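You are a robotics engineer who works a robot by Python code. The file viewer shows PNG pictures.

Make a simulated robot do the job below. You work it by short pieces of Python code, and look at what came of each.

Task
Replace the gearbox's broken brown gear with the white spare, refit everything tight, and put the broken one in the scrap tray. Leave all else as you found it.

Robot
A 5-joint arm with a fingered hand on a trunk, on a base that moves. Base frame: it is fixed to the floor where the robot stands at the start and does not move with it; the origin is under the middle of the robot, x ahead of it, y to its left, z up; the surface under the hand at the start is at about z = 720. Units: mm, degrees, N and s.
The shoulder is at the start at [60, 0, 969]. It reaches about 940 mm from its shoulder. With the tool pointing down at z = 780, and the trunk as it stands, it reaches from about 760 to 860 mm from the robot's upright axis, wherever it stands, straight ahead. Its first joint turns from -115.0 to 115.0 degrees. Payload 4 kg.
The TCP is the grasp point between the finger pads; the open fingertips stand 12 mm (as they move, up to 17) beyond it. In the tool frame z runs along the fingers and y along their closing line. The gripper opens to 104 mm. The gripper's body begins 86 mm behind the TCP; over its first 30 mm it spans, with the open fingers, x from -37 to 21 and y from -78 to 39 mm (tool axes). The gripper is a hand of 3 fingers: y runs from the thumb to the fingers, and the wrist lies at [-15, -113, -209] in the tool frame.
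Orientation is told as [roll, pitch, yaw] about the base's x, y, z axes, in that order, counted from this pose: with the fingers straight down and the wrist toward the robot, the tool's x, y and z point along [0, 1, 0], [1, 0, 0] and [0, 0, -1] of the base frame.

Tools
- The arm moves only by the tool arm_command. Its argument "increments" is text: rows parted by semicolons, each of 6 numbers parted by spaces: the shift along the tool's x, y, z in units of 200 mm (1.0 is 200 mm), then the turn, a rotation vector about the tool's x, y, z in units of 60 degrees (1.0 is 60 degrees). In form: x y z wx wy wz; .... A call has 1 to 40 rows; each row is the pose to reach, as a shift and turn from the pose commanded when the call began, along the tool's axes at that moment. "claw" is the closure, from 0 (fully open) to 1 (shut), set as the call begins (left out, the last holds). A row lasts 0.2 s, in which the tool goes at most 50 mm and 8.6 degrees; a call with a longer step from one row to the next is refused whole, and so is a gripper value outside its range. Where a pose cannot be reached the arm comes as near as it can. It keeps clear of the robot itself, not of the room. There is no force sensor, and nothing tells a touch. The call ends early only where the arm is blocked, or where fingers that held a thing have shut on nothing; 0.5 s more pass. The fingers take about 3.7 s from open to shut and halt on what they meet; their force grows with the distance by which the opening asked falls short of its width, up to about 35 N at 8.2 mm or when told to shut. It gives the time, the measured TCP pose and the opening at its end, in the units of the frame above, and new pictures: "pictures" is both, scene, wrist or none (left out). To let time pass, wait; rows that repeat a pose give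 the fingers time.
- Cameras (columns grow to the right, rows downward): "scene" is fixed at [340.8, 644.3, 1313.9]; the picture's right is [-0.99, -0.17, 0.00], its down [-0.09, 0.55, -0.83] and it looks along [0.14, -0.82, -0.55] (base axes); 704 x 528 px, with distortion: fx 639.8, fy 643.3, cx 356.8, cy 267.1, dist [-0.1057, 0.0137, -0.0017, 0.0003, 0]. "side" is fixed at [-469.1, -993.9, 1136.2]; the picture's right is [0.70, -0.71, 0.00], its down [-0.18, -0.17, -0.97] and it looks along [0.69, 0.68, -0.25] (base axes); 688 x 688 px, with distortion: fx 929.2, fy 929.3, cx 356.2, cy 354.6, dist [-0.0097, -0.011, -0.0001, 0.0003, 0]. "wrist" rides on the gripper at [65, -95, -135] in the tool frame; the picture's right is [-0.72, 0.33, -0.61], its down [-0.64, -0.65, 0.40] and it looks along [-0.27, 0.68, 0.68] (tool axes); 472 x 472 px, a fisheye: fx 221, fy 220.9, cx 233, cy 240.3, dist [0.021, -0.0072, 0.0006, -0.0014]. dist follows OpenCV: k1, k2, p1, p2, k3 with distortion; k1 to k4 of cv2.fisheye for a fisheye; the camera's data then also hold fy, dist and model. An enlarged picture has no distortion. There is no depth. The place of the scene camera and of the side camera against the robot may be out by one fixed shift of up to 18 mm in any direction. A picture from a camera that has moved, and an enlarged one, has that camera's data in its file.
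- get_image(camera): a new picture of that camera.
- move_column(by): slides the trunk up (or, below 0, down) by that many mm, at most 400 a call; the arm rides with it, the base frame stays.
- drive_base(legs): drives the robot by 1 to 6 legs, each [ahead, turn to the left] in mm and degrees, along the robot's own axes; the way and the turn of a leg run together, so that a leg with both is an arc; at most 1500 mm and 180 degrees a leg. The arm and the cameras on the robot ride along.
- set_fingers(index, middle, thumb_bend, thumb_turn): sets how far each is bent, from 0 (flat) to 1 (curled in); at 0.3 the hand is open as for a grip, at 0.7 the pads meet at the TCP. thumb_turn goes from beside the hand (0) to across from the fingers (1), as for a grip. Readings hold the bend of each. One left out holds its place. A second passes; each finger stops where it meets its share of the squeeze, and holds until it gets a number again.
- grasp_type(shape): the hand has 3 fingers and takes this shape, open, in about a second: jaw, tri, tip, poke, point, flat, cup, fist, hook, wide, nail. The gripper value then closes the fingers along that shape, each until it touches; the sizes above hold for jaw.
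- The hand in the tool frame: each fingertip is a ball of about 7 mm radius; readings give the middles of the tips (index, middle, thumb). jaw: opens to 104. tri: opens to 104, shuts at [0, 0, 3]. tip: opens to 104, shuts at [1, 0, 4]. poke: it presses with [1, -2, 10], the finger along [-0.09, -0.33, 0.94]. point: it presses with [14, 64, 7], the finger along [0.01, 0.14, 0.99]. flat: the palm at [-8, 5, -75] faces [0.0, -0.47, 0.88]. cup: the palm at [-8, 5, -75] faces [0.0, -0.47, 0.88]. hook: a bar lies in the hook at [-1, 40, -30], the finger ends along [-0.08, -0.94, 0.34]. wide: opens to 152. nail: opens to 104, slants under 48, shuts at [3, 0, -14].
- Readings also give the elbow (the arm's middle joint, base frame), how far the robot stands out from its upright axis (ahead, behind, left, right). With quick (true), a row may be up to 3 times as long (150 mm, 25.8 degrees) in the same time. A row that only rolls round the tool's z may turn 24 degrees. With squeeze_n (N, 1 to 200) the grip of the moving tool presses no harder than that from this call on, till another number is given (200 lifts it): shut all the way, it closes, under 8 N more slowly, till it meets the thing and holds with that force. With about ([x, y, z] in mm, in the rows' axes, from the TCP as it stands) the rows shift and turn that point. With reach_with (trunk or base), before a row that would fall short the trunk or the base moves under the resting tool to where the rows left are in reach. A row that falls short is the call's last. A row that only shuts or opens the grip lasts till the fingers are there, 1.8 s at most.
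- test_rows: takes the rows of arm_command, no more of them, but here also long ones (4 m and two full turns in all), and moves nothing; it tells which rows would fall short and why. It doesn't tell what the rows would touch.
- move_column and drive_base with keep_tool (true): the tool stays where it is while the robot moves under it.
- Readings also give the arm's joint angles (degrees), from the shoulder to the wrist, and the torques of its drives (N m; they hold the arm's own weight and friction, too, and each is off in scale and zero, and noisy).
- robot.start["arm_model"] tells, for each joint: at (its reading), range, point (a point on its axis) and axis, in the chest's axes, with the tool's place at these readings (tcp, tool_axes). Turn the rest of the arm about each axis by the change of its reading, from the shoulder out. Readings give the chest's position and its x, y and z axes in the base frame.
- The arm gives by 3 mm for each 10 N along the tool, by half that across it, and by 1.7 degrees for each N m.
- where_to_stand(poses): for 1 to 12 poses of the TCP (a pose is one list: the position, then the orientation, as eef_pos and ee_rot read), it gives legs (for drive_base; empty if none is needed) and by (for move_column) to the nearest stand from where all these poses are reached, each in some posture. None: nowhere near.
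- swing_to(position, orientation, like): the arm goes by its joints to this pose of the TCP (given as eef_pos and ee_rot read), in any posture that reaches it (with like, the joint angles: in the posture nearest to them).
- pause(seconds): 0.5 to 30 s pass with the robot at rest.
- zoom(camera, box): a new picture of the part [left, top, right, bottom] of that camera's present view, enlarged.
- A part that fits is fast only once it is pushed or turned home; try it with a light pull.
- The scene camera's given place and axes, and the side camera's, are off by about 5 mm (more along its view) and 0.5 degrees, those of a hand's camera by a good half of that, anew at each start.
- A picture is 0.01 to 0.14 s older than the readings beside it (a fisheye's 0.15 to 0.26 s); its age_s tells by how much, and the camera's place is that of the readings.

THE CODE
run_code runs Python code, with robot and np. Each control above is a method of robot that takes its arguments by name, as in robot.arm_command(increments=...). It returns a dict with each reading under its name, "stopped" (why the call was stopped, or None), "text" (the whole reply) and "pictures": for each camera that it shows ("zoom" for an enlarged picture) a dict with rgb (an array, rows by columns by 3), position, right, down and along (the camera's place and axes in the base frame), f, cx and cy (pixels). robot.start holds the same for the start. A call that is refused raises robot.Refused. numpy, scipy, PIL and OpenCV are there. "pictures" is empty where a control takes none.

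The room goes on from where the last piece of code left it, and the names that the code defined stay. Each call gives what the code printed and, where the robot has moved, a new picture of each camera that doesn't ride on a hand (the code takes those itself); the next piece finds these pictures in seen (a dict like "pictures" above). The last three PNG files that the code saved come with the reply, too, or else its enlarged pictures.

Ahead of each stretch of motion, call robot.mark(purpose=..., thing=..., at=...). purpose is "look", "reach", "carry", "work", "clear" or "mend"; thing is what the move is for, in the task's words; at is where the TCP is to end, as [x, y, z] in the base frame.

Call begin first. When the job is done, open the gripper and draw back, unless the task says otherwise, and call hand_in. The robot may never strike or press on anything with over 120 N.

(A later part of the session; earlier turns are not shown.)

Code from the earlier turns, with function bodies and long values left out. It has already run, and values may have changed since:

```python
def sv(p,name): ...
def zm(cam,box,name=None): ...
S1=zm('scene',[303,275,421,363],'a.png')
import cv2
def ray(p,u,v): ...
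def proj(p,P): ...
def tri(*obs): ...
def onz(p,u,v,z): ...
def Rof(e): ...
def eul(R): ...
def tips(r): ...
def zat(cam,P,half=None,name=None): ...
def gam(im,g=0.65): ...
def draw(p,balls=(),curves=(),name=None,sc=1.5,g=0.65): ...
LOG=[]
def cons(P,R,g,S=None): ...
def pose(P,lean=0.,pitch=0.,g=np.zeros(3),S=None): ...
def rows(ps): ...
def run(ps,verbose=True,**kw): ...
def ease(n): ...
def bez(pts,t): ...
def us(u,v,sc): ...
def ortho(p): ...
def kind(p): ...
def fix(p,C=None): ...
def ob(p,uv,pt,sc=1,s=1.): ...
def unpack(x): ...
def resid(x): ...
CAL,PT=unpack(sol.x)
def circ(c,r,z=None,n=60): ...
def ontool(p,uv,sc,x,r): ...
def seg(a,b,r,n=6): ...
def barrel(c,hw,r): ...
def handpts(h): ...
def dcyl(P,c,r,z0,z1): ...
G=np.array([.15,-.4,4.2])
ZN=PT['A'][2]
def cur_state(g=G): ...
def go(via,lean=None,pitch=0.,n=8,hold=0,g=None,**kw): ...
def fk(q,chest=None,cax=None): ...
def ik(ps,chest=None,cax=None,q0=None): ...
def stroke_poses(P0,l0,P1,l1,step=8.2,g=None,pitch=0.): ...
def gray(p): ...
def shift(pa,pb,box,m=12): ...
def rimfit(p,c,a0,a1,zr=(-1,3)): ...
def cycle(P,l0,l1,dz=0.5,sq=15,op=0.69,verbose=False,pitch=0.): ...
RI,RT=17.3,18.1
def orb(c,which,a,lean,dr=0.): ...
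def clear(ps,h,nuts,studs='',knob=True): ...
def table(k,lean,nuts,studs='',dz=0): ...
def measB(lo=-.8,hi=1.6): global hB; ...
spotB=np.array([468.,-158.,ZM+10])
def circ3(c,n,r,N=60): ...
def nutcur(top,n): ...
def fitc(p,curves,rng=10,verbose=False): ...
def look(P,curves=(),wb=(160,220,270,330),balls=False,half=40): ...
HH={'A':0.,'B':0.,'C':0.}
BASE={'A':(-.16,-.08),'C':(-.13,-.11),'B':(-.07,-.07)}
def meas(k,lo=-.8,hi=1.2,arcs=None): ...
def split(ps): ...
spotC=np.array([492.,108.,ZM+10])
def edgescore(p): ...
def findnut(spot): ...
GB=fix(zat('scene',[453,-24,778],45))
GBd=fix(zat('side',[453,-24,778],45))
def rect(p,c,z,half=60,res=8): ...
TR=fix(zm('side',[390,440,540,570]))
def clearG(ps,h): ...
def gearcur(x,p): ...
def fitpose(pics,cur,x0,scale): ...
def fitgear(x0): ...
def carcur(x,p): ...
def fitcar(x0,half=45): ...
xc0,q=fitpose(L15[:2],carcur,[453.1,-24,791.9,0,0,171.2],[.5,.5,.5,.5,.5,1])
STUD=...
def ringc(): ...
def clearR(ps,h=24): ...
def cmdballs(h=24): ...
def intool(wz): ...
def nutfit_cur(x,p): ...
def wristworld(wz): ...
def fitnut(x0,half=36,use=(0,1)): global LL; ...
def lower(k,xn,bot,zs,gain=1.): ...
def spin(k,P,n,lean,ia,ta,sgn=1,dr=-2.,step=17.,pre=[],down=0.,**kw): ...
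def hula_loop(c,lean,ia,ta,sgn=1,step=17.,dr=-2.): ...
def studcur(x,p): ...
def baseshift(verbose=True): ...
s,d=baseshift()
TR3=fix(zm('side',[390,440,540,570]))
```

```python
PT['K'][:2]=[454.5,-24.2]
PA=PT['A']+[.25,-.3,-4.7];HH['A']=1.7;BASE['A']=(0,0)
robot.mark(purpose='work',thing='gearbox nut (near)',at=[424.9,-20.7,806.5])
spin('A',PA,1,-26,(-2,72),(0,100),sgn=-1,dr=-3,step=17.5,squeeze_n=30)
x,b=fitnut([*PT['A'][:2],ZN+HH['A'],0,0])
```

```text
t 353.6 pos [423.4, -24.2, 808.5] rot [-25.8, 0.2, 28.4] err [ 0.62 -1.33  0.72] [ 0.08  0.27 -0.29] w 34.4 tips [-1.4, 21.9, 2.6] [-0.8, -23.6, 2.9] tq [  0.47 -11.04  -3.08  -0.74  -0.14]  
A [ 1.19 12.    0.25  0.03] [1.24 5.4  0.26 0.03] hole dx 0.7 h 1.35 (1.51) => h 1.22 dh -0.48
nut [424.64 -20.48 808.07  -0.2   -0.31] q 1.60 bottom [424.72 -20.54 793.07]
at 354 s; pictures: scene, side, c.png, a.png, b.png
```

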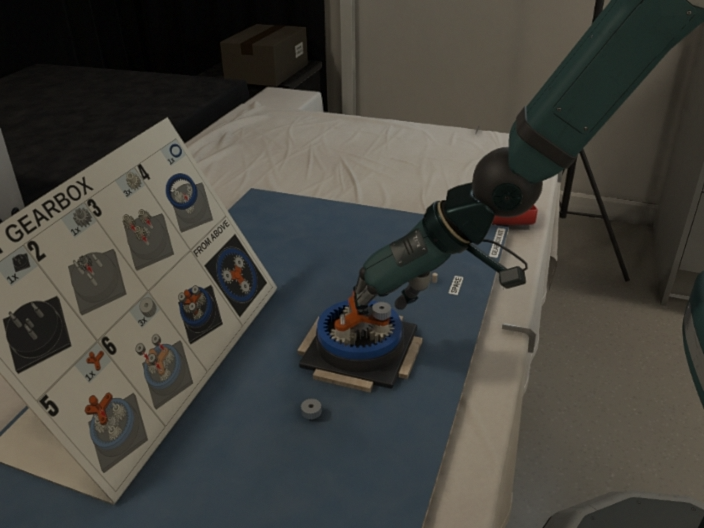

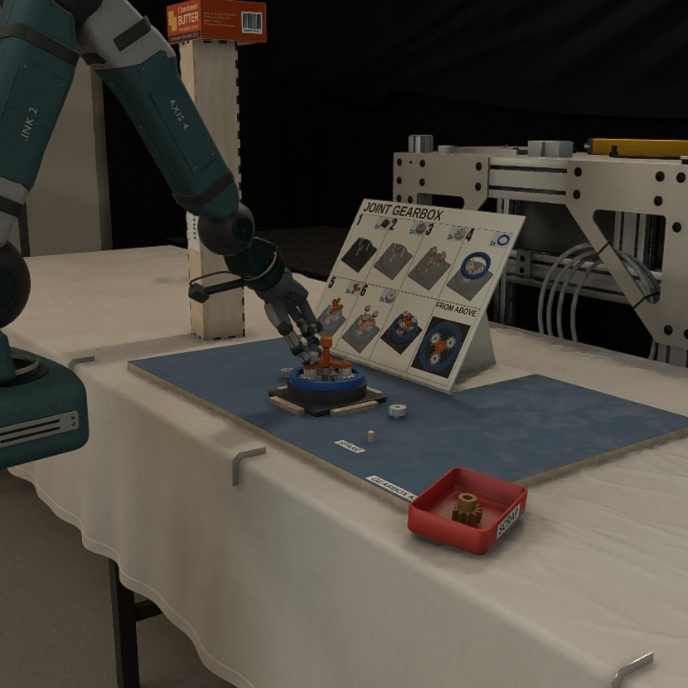

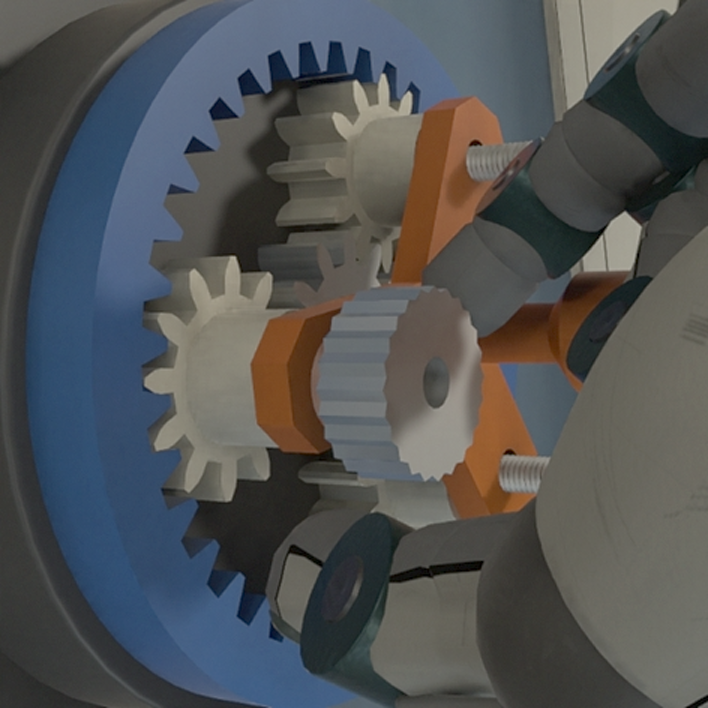

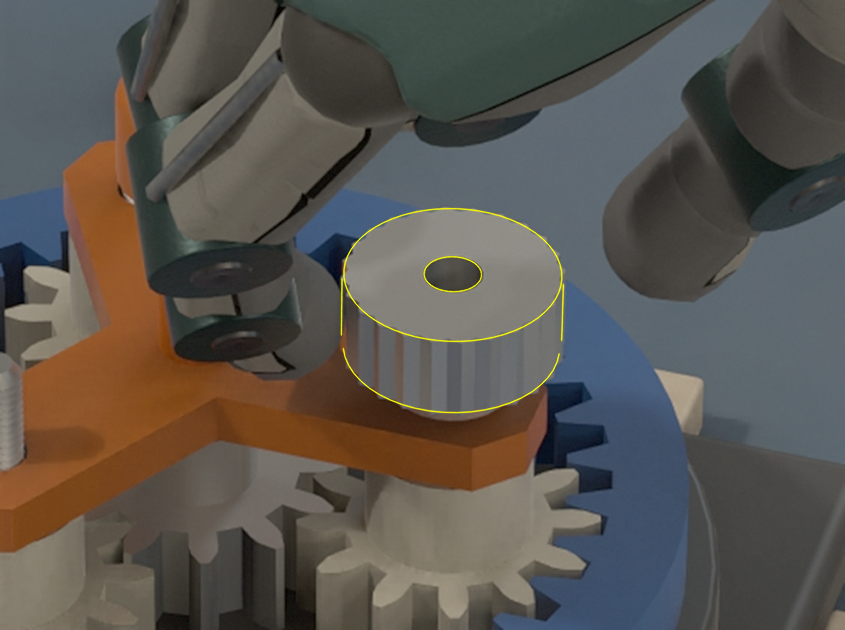

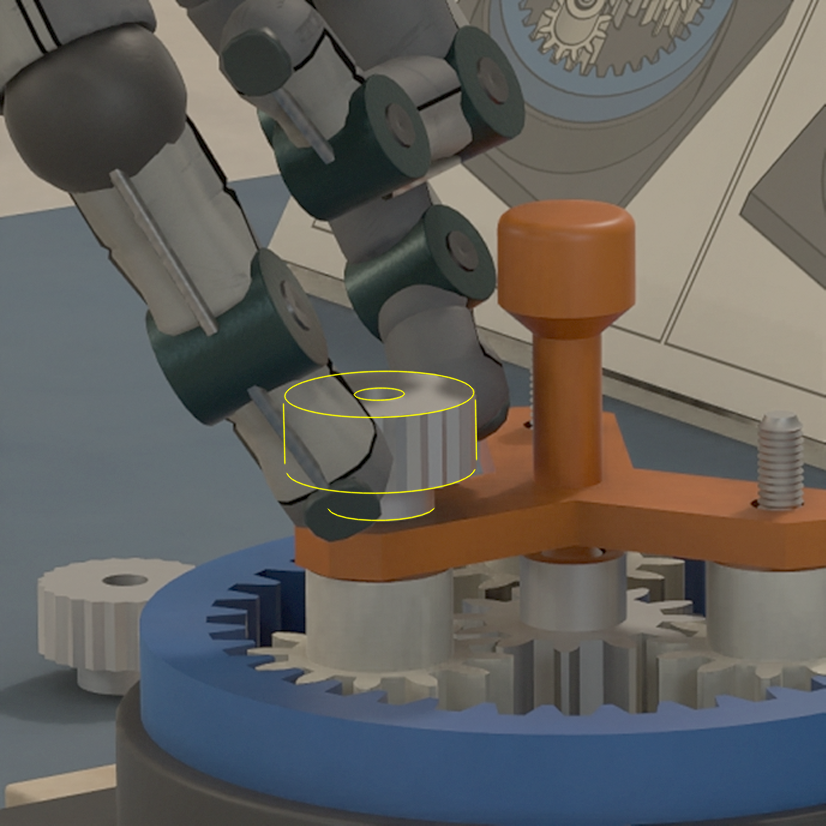

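```python
spin('A',PA,1,-26,(-2,72),(0,100),sgn=-1,dr=-3,step=17.5)
x,b=fitnut([*PT['A'][:2],ZN+HH['A'],0,0])
if HH['A']>.62 and np.linalg.norm(x[:2]-PT['A'][:2])<.3:
    spin('A',PA,1,-26,(-2,72),(0,100),sgn=-1,dr=-3,step=17.5)
    x,b=fitnut([*PT['A'][:2],ZN+HH['A'],0,0])
```

```text
t 357.7 pos [421.0, -21.7, 806.9] rot [-25.9, 0.0, 28.5] err [-1.78  1.17 -0.39] [ 0.09  0.05 -0.19] w 31.9 tips [-1.4, 21.9, 2.6] [-0.8, -23.6, 2.9] tq [  0.63 -11.2   -3.19  -0.57  -0.23]  
A [0.85 3.   0.25 0.03] [ 0.88 11.4   0.27  0.04] hole dx 0.7 h 0.99 (1.48) => h 0.86 dh -0.35
nut [424.53 -20.52 807.74   0.07   0.08] q 1.67 bottom [424.51 -20.51 792.74]
t 361.8 pos [421.2, -21.9, 808.4] rot [-25.9, 0.1, 28.5] err [-1.58  0.97  1.46] [ 0.04  0.14 -0.19] w 29.2 tips [-0.2, 21.7, 3.8] [-0.6, -24.1, 2.8] tq [  0.62 -11.73  -3.14  -0.68  -0.22]  
A [0.46 9.7  0.25 0.03] [0.49 3.1  0.25 0.03] hole dx 0.6 h 0.60 (1.44) => h 0.47 dh -0.39
nut [424.53 -20.54 807.32  -0.31   0.18] q 1.57 bottom [424.48 -20.62 792.32]
at 362 s; pictures: scene, side, c.png, a.png, b.png
```

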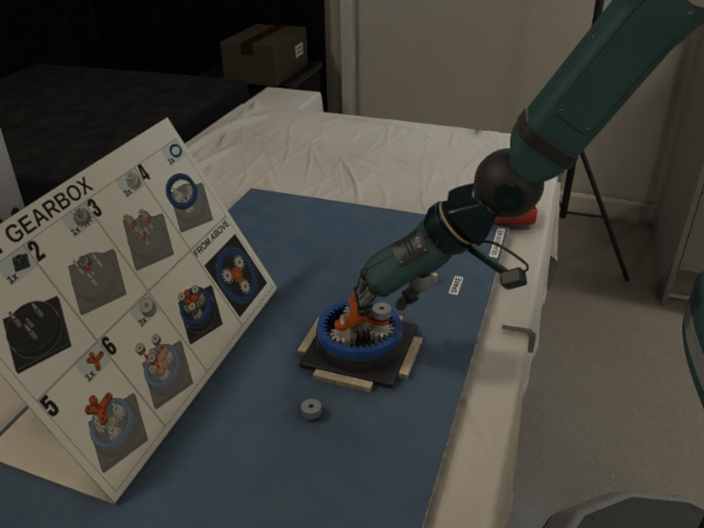

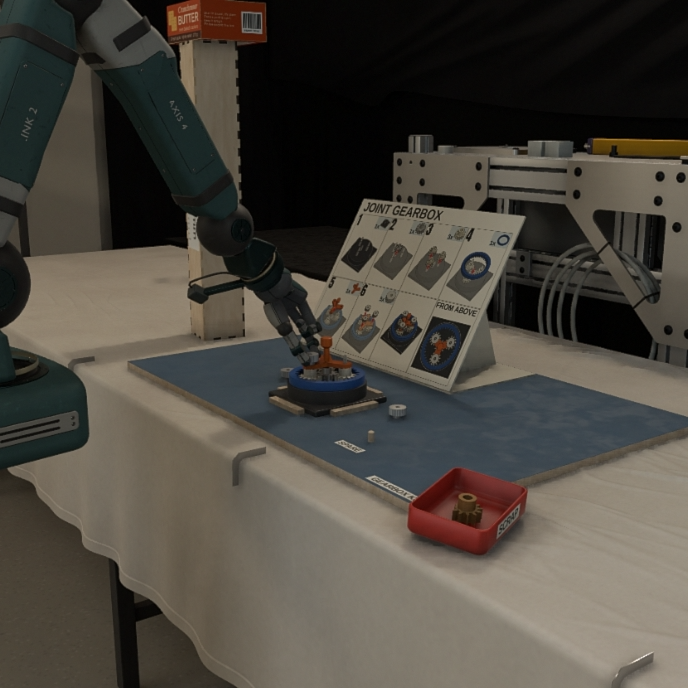

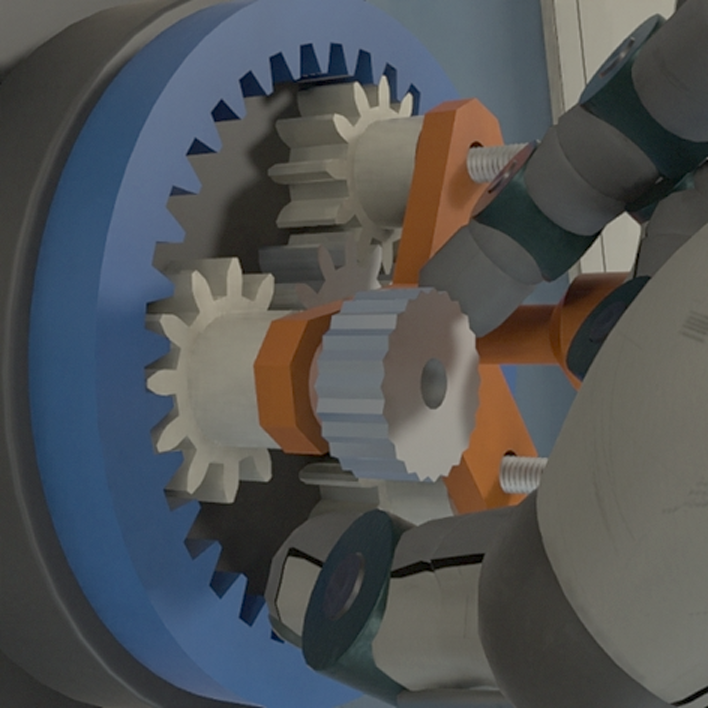

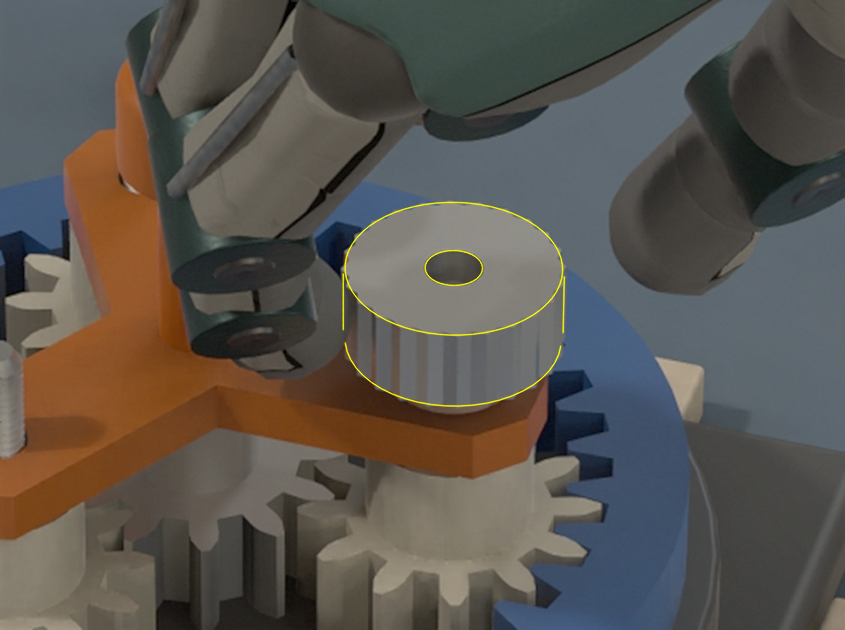

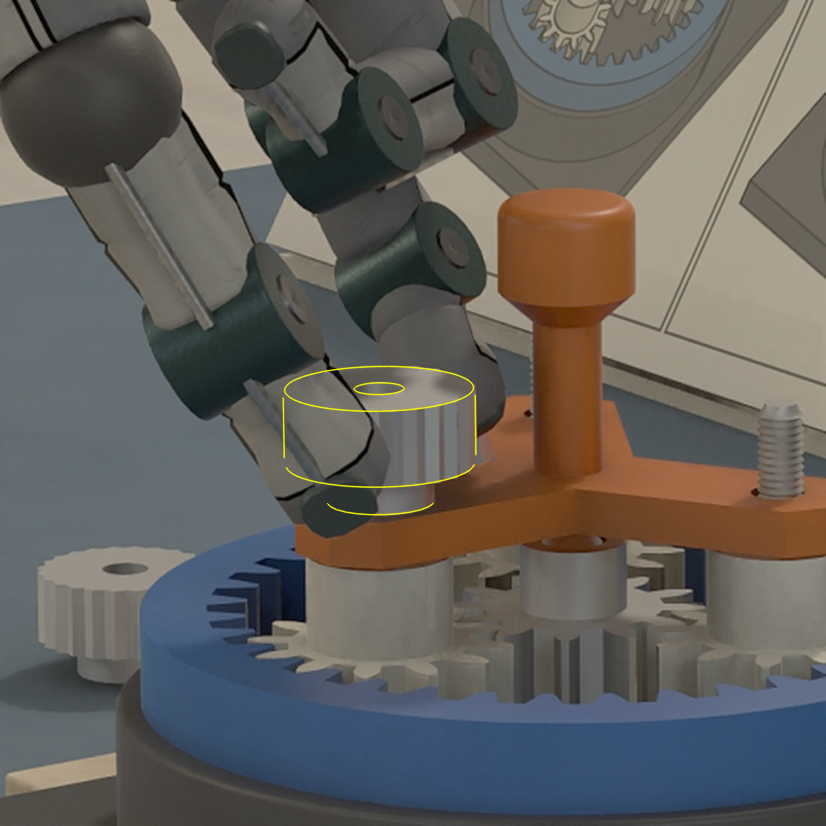

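```python
spin('A',PA,1,-26,(-2,72),(0,100),sgn=-1,dr=-3,step=17.5)
x,b=fitnut([*PT['A'][:2],ZN+HH['A'],0,0])
```

```text
t 365.9 pos [421.4, -23.4, 806.7] rot [-25.9, 0.1, 28.5] err [-1.38 -0.53  0.15] [ 0.04  0.14 -0.19] w 29.2 tips [-0.2, 21.7, 3.8] [-0.6, -24.2, 3.0] tq [  0.11 -11.28  -2.77  -0.57  -0.14]  
A [0.11 7.8  0.26 0.03] [0.16 1.1  0.25 0.03] hole dx 0.6 h 0.25 (1.46) => h 0.14 dh -0.34
nut [424.52 -20.51 807.03  -0.01   0.15] q 1.59 bottom [424.48 -20.51 792.03]
at 366 s; pictures: scene, side, c.png, a.png, b.png
```

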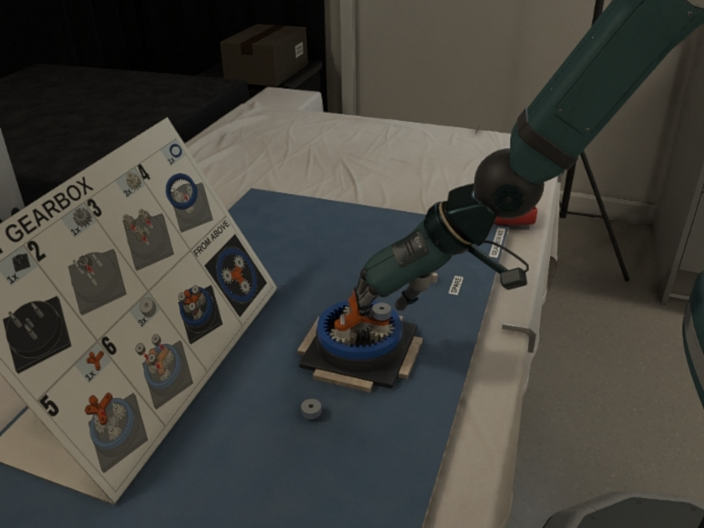

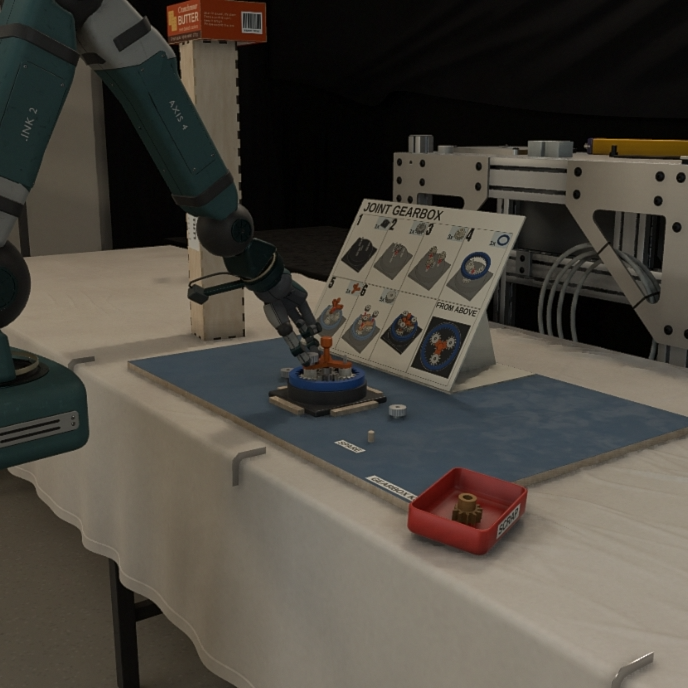

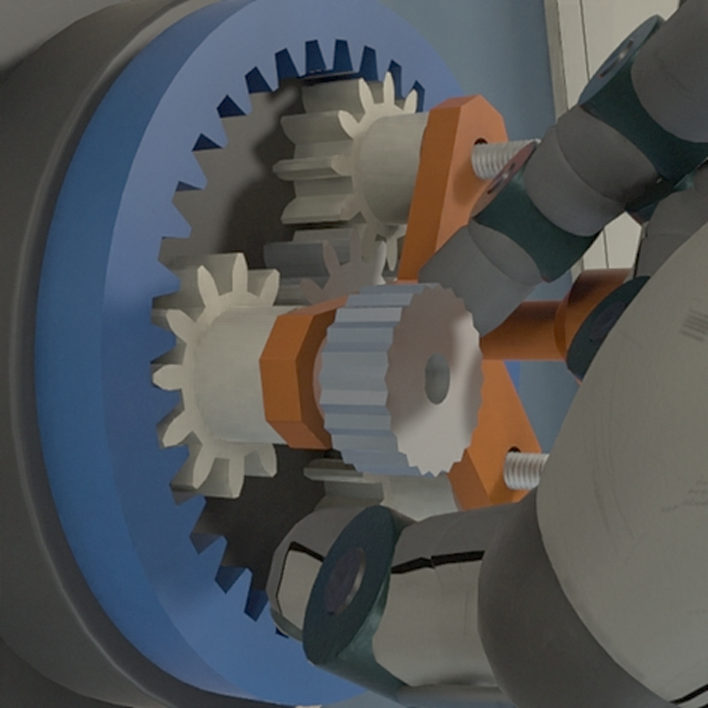

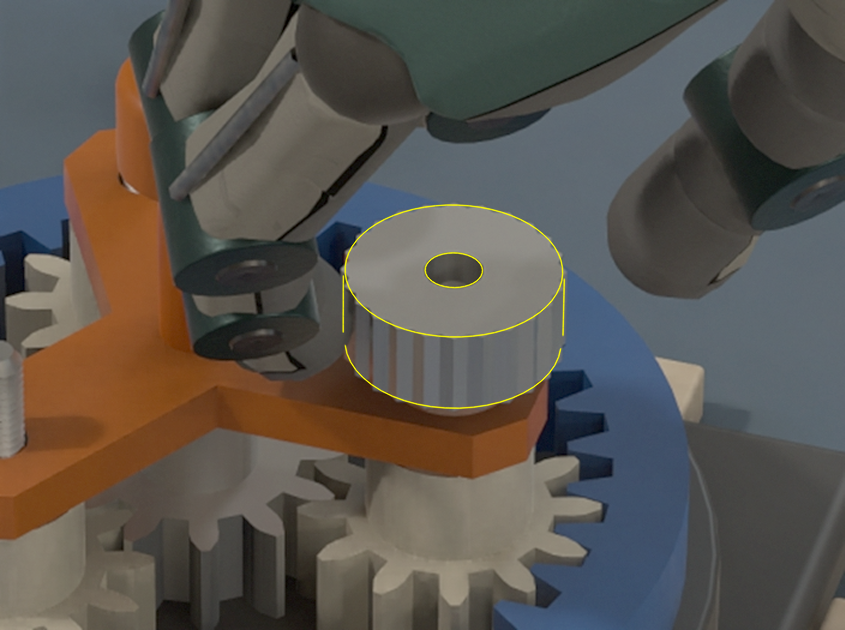

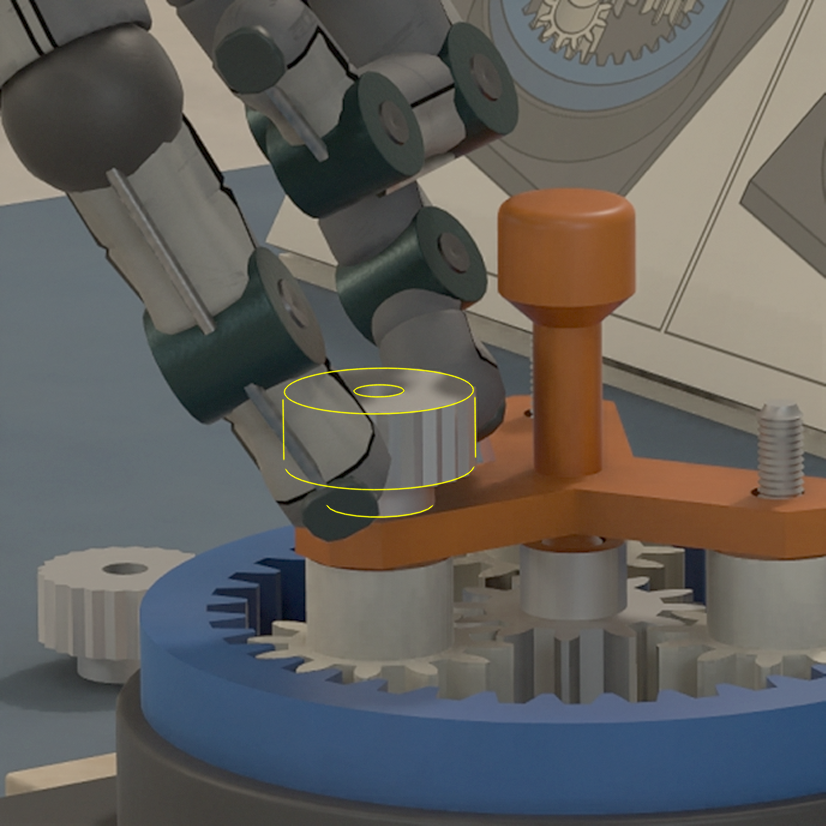

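```python
print([round(eul(pose(PA,l,0,G)[1])[2],1) for l in (-45,-33,-20)])
PA=np.r_[424.55+.25,-20.5-.3,ZN-4.7]
cycle(PA,-45,-20,dz=-.1,sq=20)
meas('A',-.5,.5)
x,b=fitnut([*PT['A'][:2],ZN+HH['A'],0,0])
```

```text
[np.float64(43.7), np.float64(35.5), np.float64(22.7)]
t 369.2 pos [423.4, -18.6, 805.9] rot [-19.7, -0.1, 22.4] err [-1.27  0.85 -0.19] [ 0.32  0.02 -0.31] w 17.9 tips [0.3, 15.7, 3.8] [-0.7, -17.1, 2.7] tq [  0.75 -11.36  -2.88  -0.48  -0.23]  
A [0.07 7.2  0.25 0.03] [0.12 0.5  0.23 0.02] hole dx 0.6 h 0.23 (1.42) => h 0.10 dh -0.03
nut [424.5  -20.51 806.92  -0.45  -0.34] q 1.52 bottom [424.59 -20.63 791.92]
at 369 s; pictures: scene, side, c.png, a.png, b.png
```

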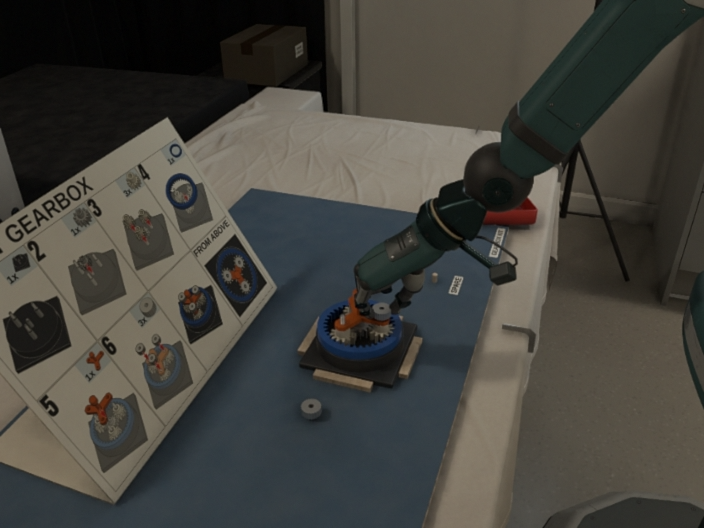

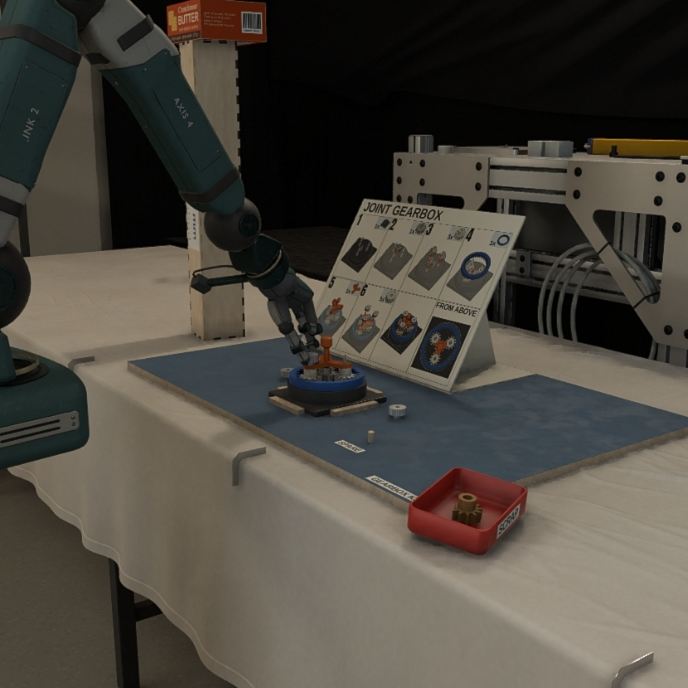

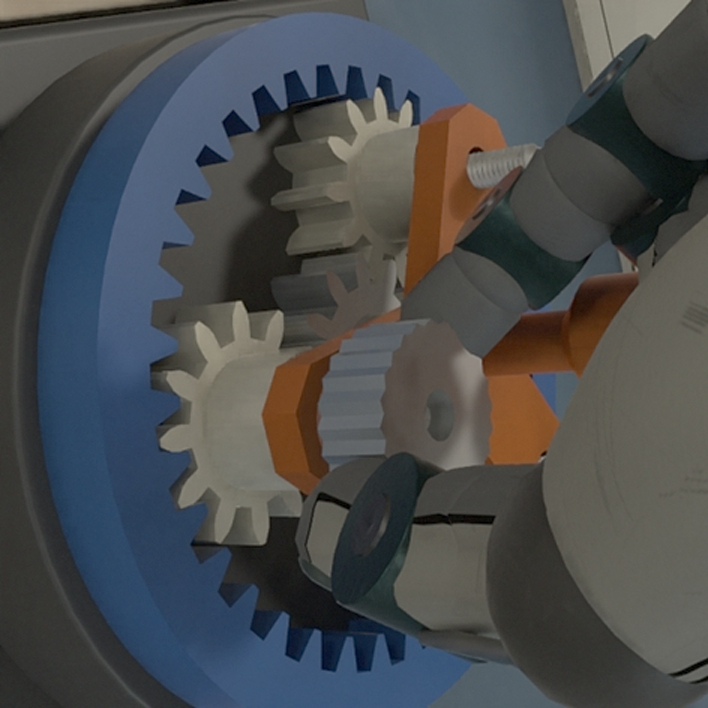

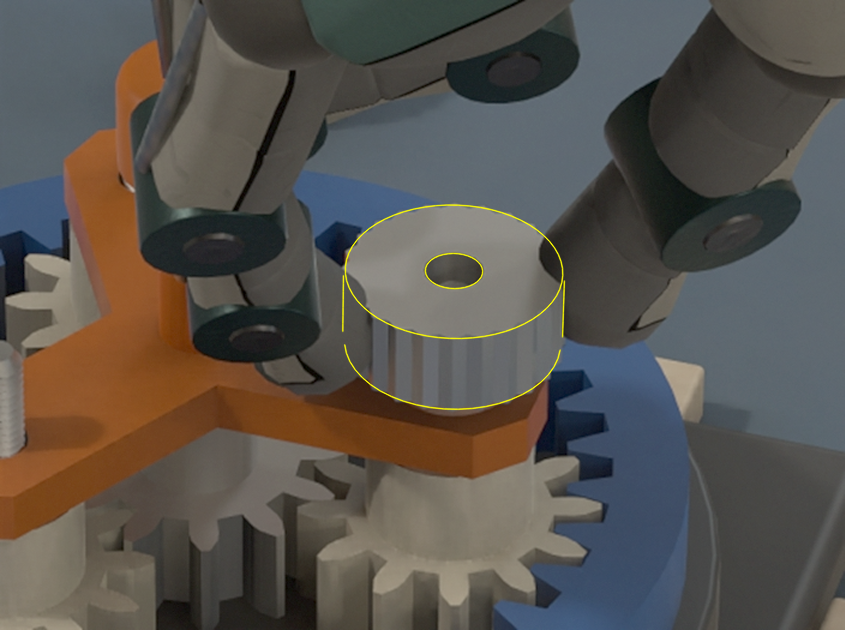

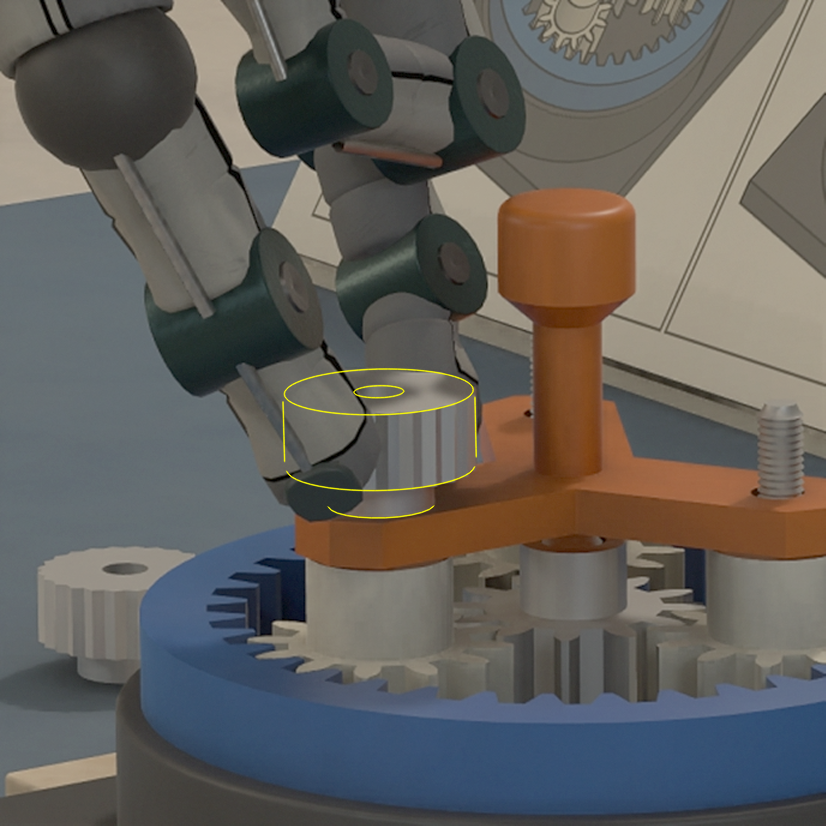

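```python
def measn(k,n=3,lo=-.5,hi=.5,arcs=None):
    arcs=arcs or {'A':((-130,-50),(55,125)),'C':((-130,-50),(55,125)),'B':((-110,-50),(35,75))}[k]
    out=[]
    for i in range(n):
        s=fix(zat('scene',PT[k],40));h=HH[k]
        out.append(np.concatenate([rimfit(s,PT[k],*a,(h+lo-.1,h+hi-.1)) for a in arcs]))
    print(np.array(out))
measn('A',2)
cycle(PA,-45,-20,dz=-.05,sq=27)
measn('A',2)
```

```text
[[0.07 7.2  0.24 0.02 0.11 0.5  0.23 0.02]
 [0.07 7.2  0.24 0.03 0.11 0.5  0.23 0.02]]
t 373.6 pos [424.8, -18.8, 806.6] rot [-19.8, 0.1, 22.7] err [0.13 0.65 0.46] [ 0.15  0.17 -0.01] w 17.6 tips [0.0, 14.9, 4.3] [1.5, -17.1, 2.1] tq [  2.66 -12.35  -3.96  -0.99  -0.28]  
[[ 0.03  3.2   0.24  0.03  0.08 11.5   0.25  0.02]
 [ 0.03  3.3   0.24  0.03  0.08 11.6   0.25  0.02]]
at 374 s; pictures: scene, side, 537_zoom.png, 540_zoom.png, 541_zoom.png
```

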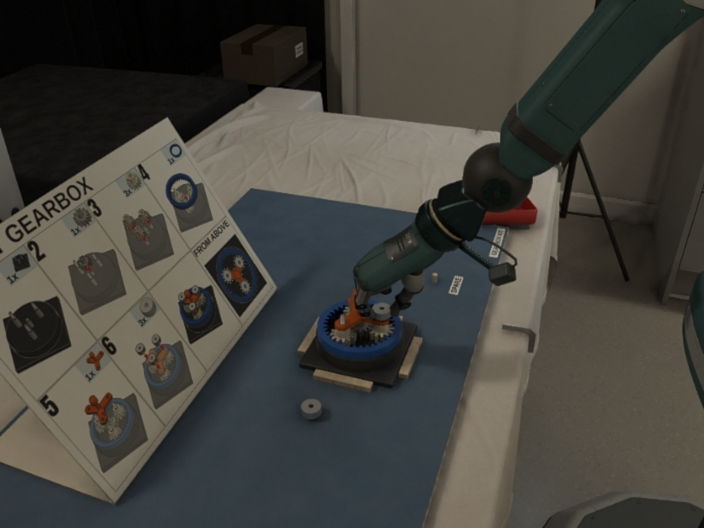

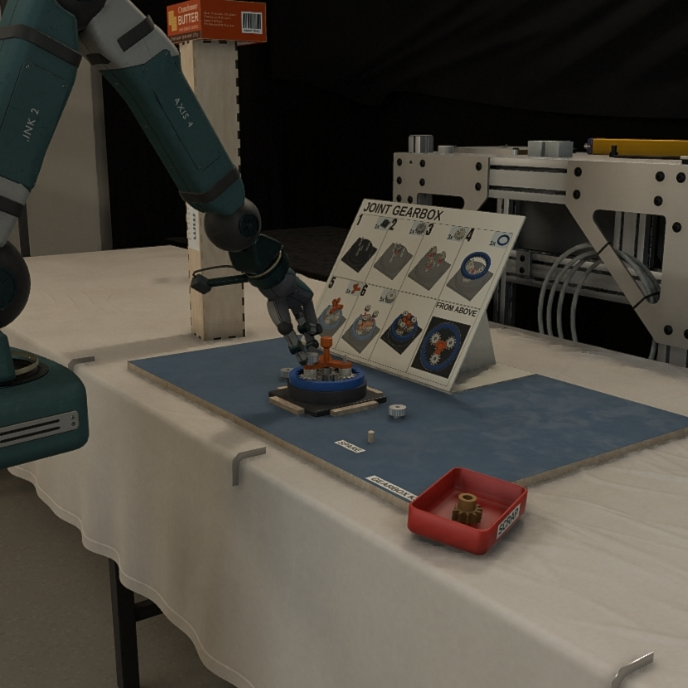

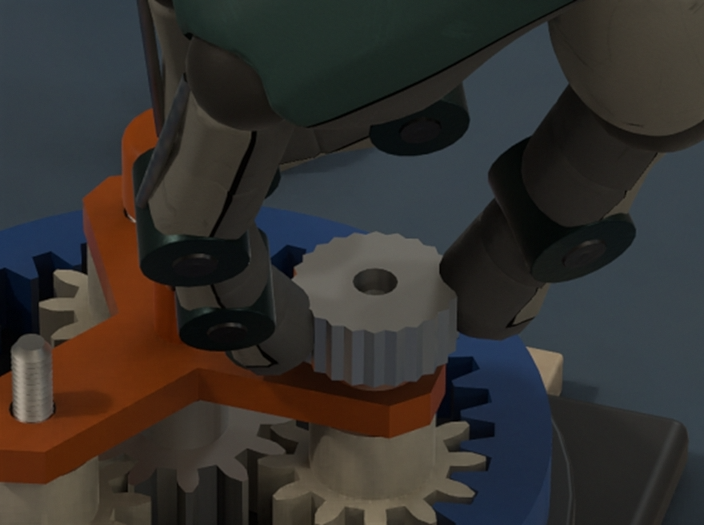

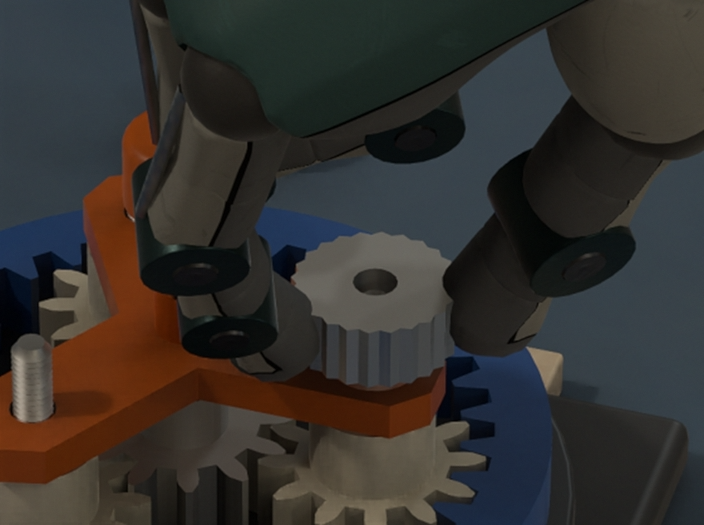

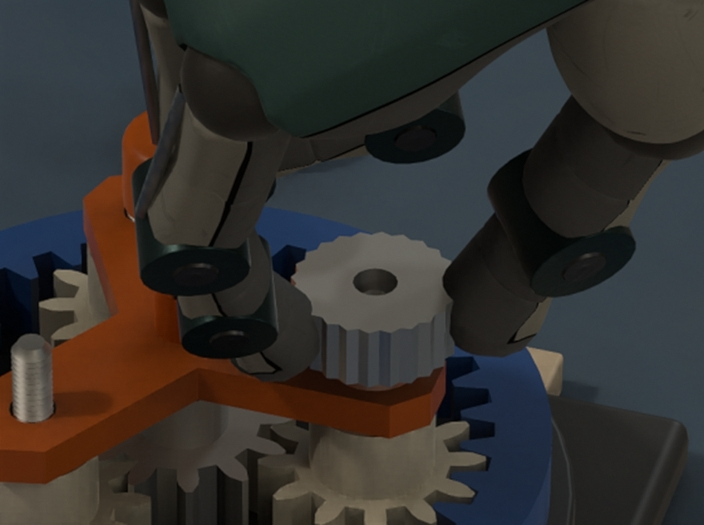

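```python
cycle(PA,-45,-20,dz=-.05,sq=27)
measn('A',1)
```

```text
t 378.0 pos [426.0, -18.6, 805.0] rot [-19.8, 0.1, 22.5] err [ 1.33  0.85 -1.14] [ 0.15  0.17 -0.21] w 16.6 tips [0.2, 15.3, 4.3] [0.2, -16.7, 3.1] tq [  1.78 -13.09  -3.94  -0.85  -0.21]  
[[-0.01  3.9   0.25  0.03  0.04 12.3   0.25  0.03]]
at 378 s; pictures: scene, side, 545_zoom.png
```

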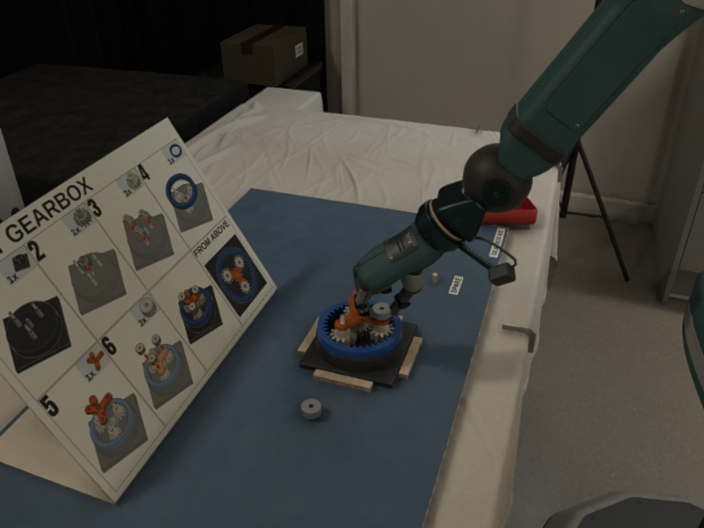

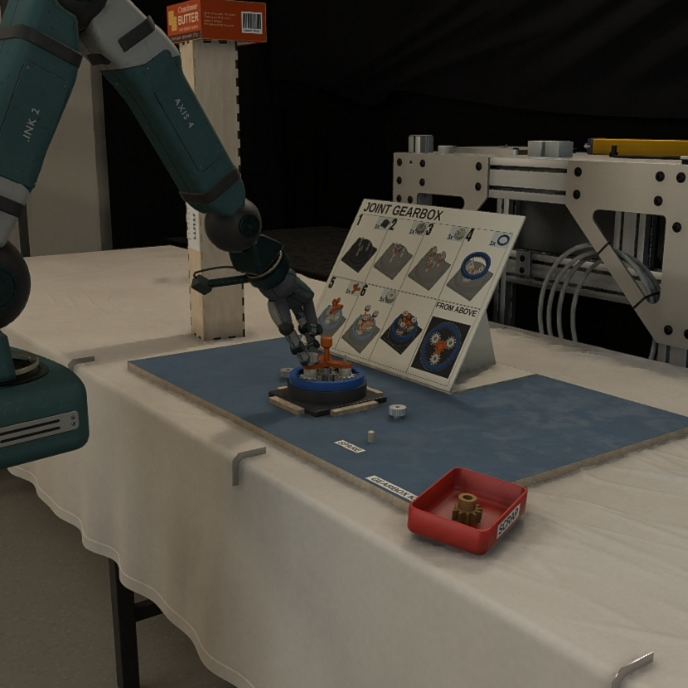

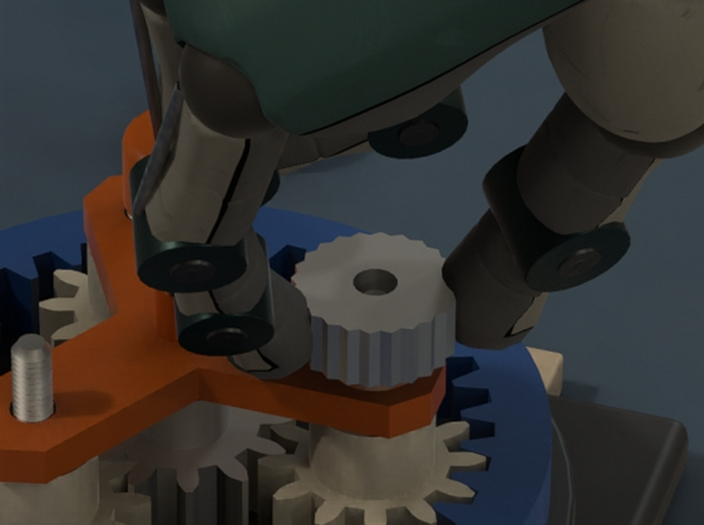

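```python
cycle(PA,-45,-20,dz=-.05,sq=27)
measn('A',1)
```

```text
t 382.4 pos [422.8, -18.0, 805.5] rot [-19.7, 0.0, 22.4] err [-1.87  1.45 -0.64] [ 0.28  0.12 -0.31] w 18.2 tips [2.1, 15.0, 3.5] [-0.2, -17.3, 1.8] tq [  3.19 -12.4   -4.4   -1.06  -0.39]  
[[-0.03  5.9   0.24  0.03  0.01 14.2   0.25  0.02]]
at 382 s; pictures: scene, side, 549_zoom.png
```

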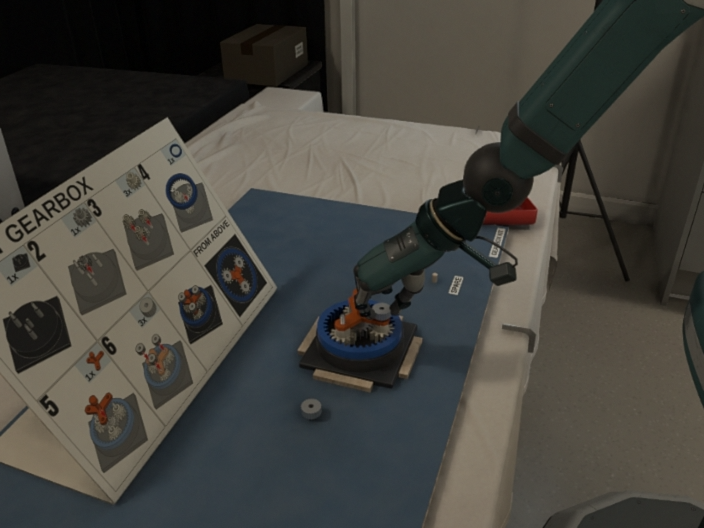

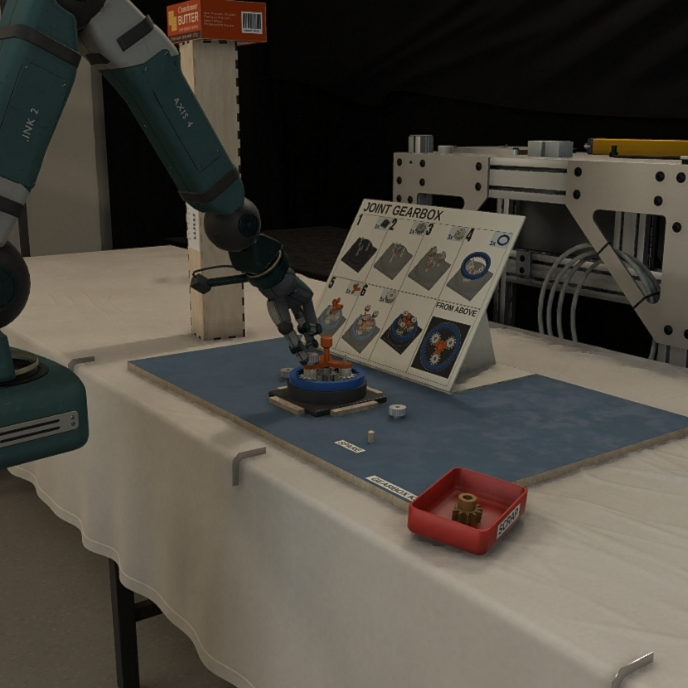

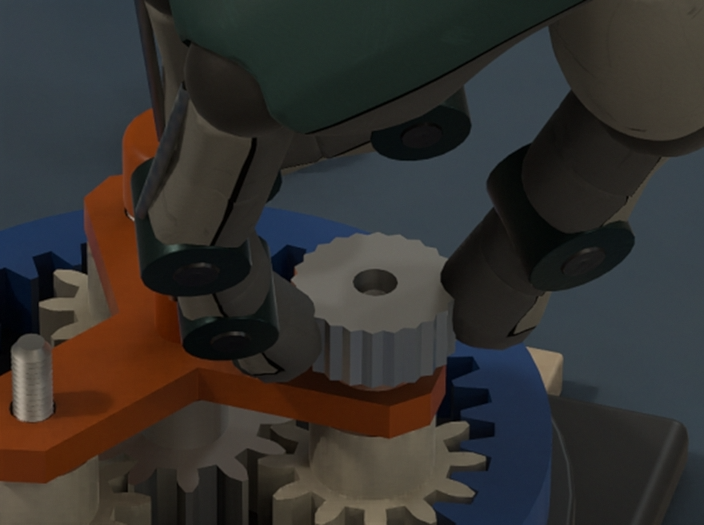

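```python
OLD={k:np.r_[STUD[k][:2],ZN] for k in 'ABC'}
ARC={'A':((-130,-50),(55,125)),'C':((-130,-50),(55,125)),'B':((-110,-50),(35,75))}
for nm in ['S1','Z1','Z2','H0s','H1s','H2s','Ha']+[('L%d'%i) for i in range(3,12)]:
    p=globals()[nm];p=p[0] if isinstance(p,(list,tuple)) else p
    if kind(p)!=0: continue
    p=fix(p)
    try:
        print(nm,round(p['f']),[ (k,np.concatenate([rimfit(p,OLD[k],*a,(-.7,.5)) for a in ARC[k]])[[0,1,3,4,5,7]]) for k in 'ABC'])
    except Exception as e: print(nm,e)
```

```text
S1 3802 [('A', array([-0.15,  6.9 ,  0.05, -0.12, 12.8 ,  0.04])), ('B', array([-0.34,  8.  ,  0.06, -0.47, 11.9 ,  0.05])), ('C', array([-0.2 ,  7.9 ,  0.13, -0.27, 11.2 ,  0.12]))]
Z1 2394 [('A', array([-0.16,  7.2 ,  0.1 , -0.16, 12.8 ,  0.11])), ('B', array([-0.28,  8.4 ,  0.09, -0.46, 10.9 ,  0.05])), ('C', array([-0.23,  8.1 ,  0.17, -0.31, 11.7 ,  0.13]))]
H0s 3747 [('A', array([-0.7,  0. ,  0. , -0.7,  0. ,  0. ])), ('B', array([-0.7,  0. ,  0. , -0.7,  0. ,  0. ])), ('C', array([-0.7,  0. ,  0. , -0.7,  0. ,  0. ]))]
H1s 3124 [('A', array([-0.7,  0. ,  0. , -0.7,  0. ,  0. ])), ('B', array([-0.7,  0. ,  0. , -0.7,  0. ,  0. ])), ('C', array([-0.7,  0. ,  0. , -0.7,  0. ,  0. ]))]
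H2s 3808 [('A', array([-0.16,  7.1 ,  0.04, -0.15, 12.6 ,  0.05])), ('B', array([-0.34,  8.2 ,  0.06, -0.5 , 11.8 ,  0.05])), ('C', array([-0.21,  8.  ,  0.14, -0.28, 11.2 ,  0.12]))]
Ha 3828 [('A', array([-0.7,  0. ,  0. , -0.7,  0. ,  0. ])), ('B', array([-0.7,  0. ,  0. , -0.7,  0. ,  0. ])), ('C', array([-0.7,  0. ,  0. , -0.7,  0. ,  0. ]))]
at 382 s; pictures: none, as the robot has not moved
```

```python
cycle(PA,-33,-20,dz=0,sq=35)
measn('A',1)
```

```text
t 386.2 pos [424.2, -17.7, 805.1] rot [-19.8, 0.1, 22.8] err [-0.47  1.75 -1.09] [0.15 0.17 0.09] w 15.3 tips [0.1, 14.6, 3.6] [-1.7, -17.1, 1.4] tq [ -1.18 -12.58  -3.83  -0.71   0.06]  
[[-0.06 13.8   0.24  0.02 -0.02  7.2   0.25  0.03]]
at 386 s; pictures: scene, side, 553_zoom.png
```

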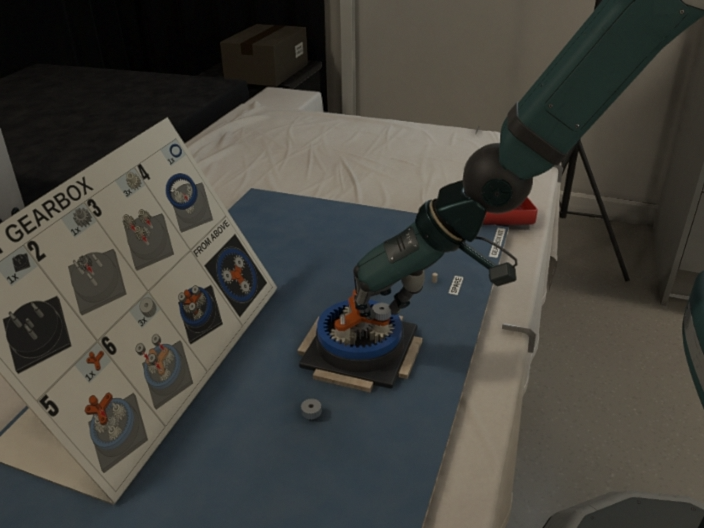

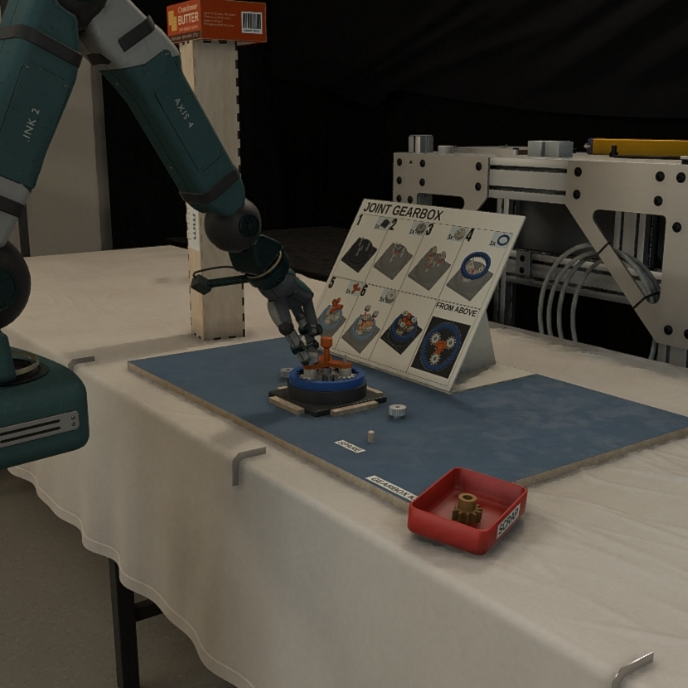

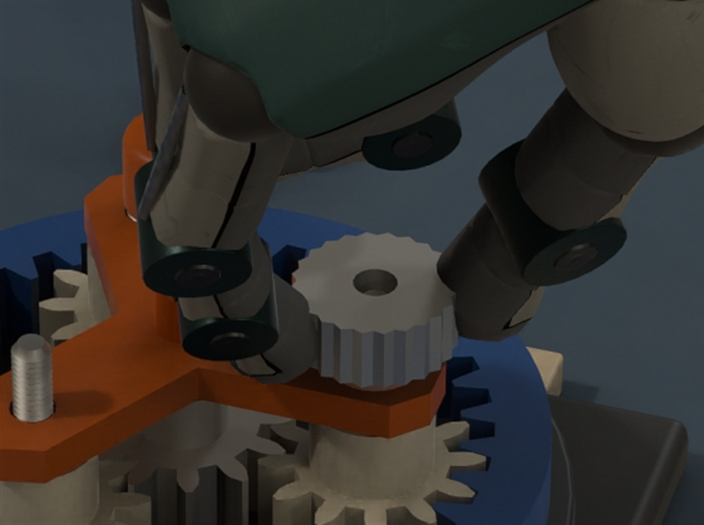

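```python
def Kmat(p): return np.array([[p['f'],0,p['cx']],[0,p.get('fy',p['f']),p['cy']],[0,0,1.]])
def warp(p,q):
    Rp=np.array([p['right'],p['down'],p['along']]);Rq=np.array([q['right'],q['down'],q['along']])
    H=Kmat(p)@Rp@np.linalg.inv(Rq)@np.linalg.inv(Kmat(q))
    o=dict(q);o['rgb']=cv2.warpPerspective(np.asarray(p['rgb']),H,q['rgb'].shape[1::-1],flags=cv2.INTER_CUBIC|cv2.WARP_INVERSE_MAP);return o
print({k:(v if k!='rgb' else v.shape) for k,v in S1.items()})
now=fix(zat('scene',[445,-24,785],58));o=warp(fix(S1),now)
from PIL import Image
def br(a): return (255*(np.clip(a/255.*1.6,0,1))**.8).astype(np.uint8)
Image.fromarray(br(now['rgb'])).resize((1408,1056)).save('a.png');Image.fromarray(br(o['rgb'])).resize((1408,1056)).save('b.png')
print(now['rgb'].shape)
```

```text
{'position': array([ 340.8,  644.3, 1313.9]), 'right': array([-0.99, -0.17,  0.  ]), 'down': array([-0.09,  0.55, -0.83]), 'along': array([ 0.14, -0.82, -0.55]), 'f': 3802.2, 'cx': 321.0, 'cy': -45.5, 'age_s': 0.042, 'rgb': (525, 704, 3)}
(525, 704, 3)
at 386 s; pictures: a.png, b.png
```

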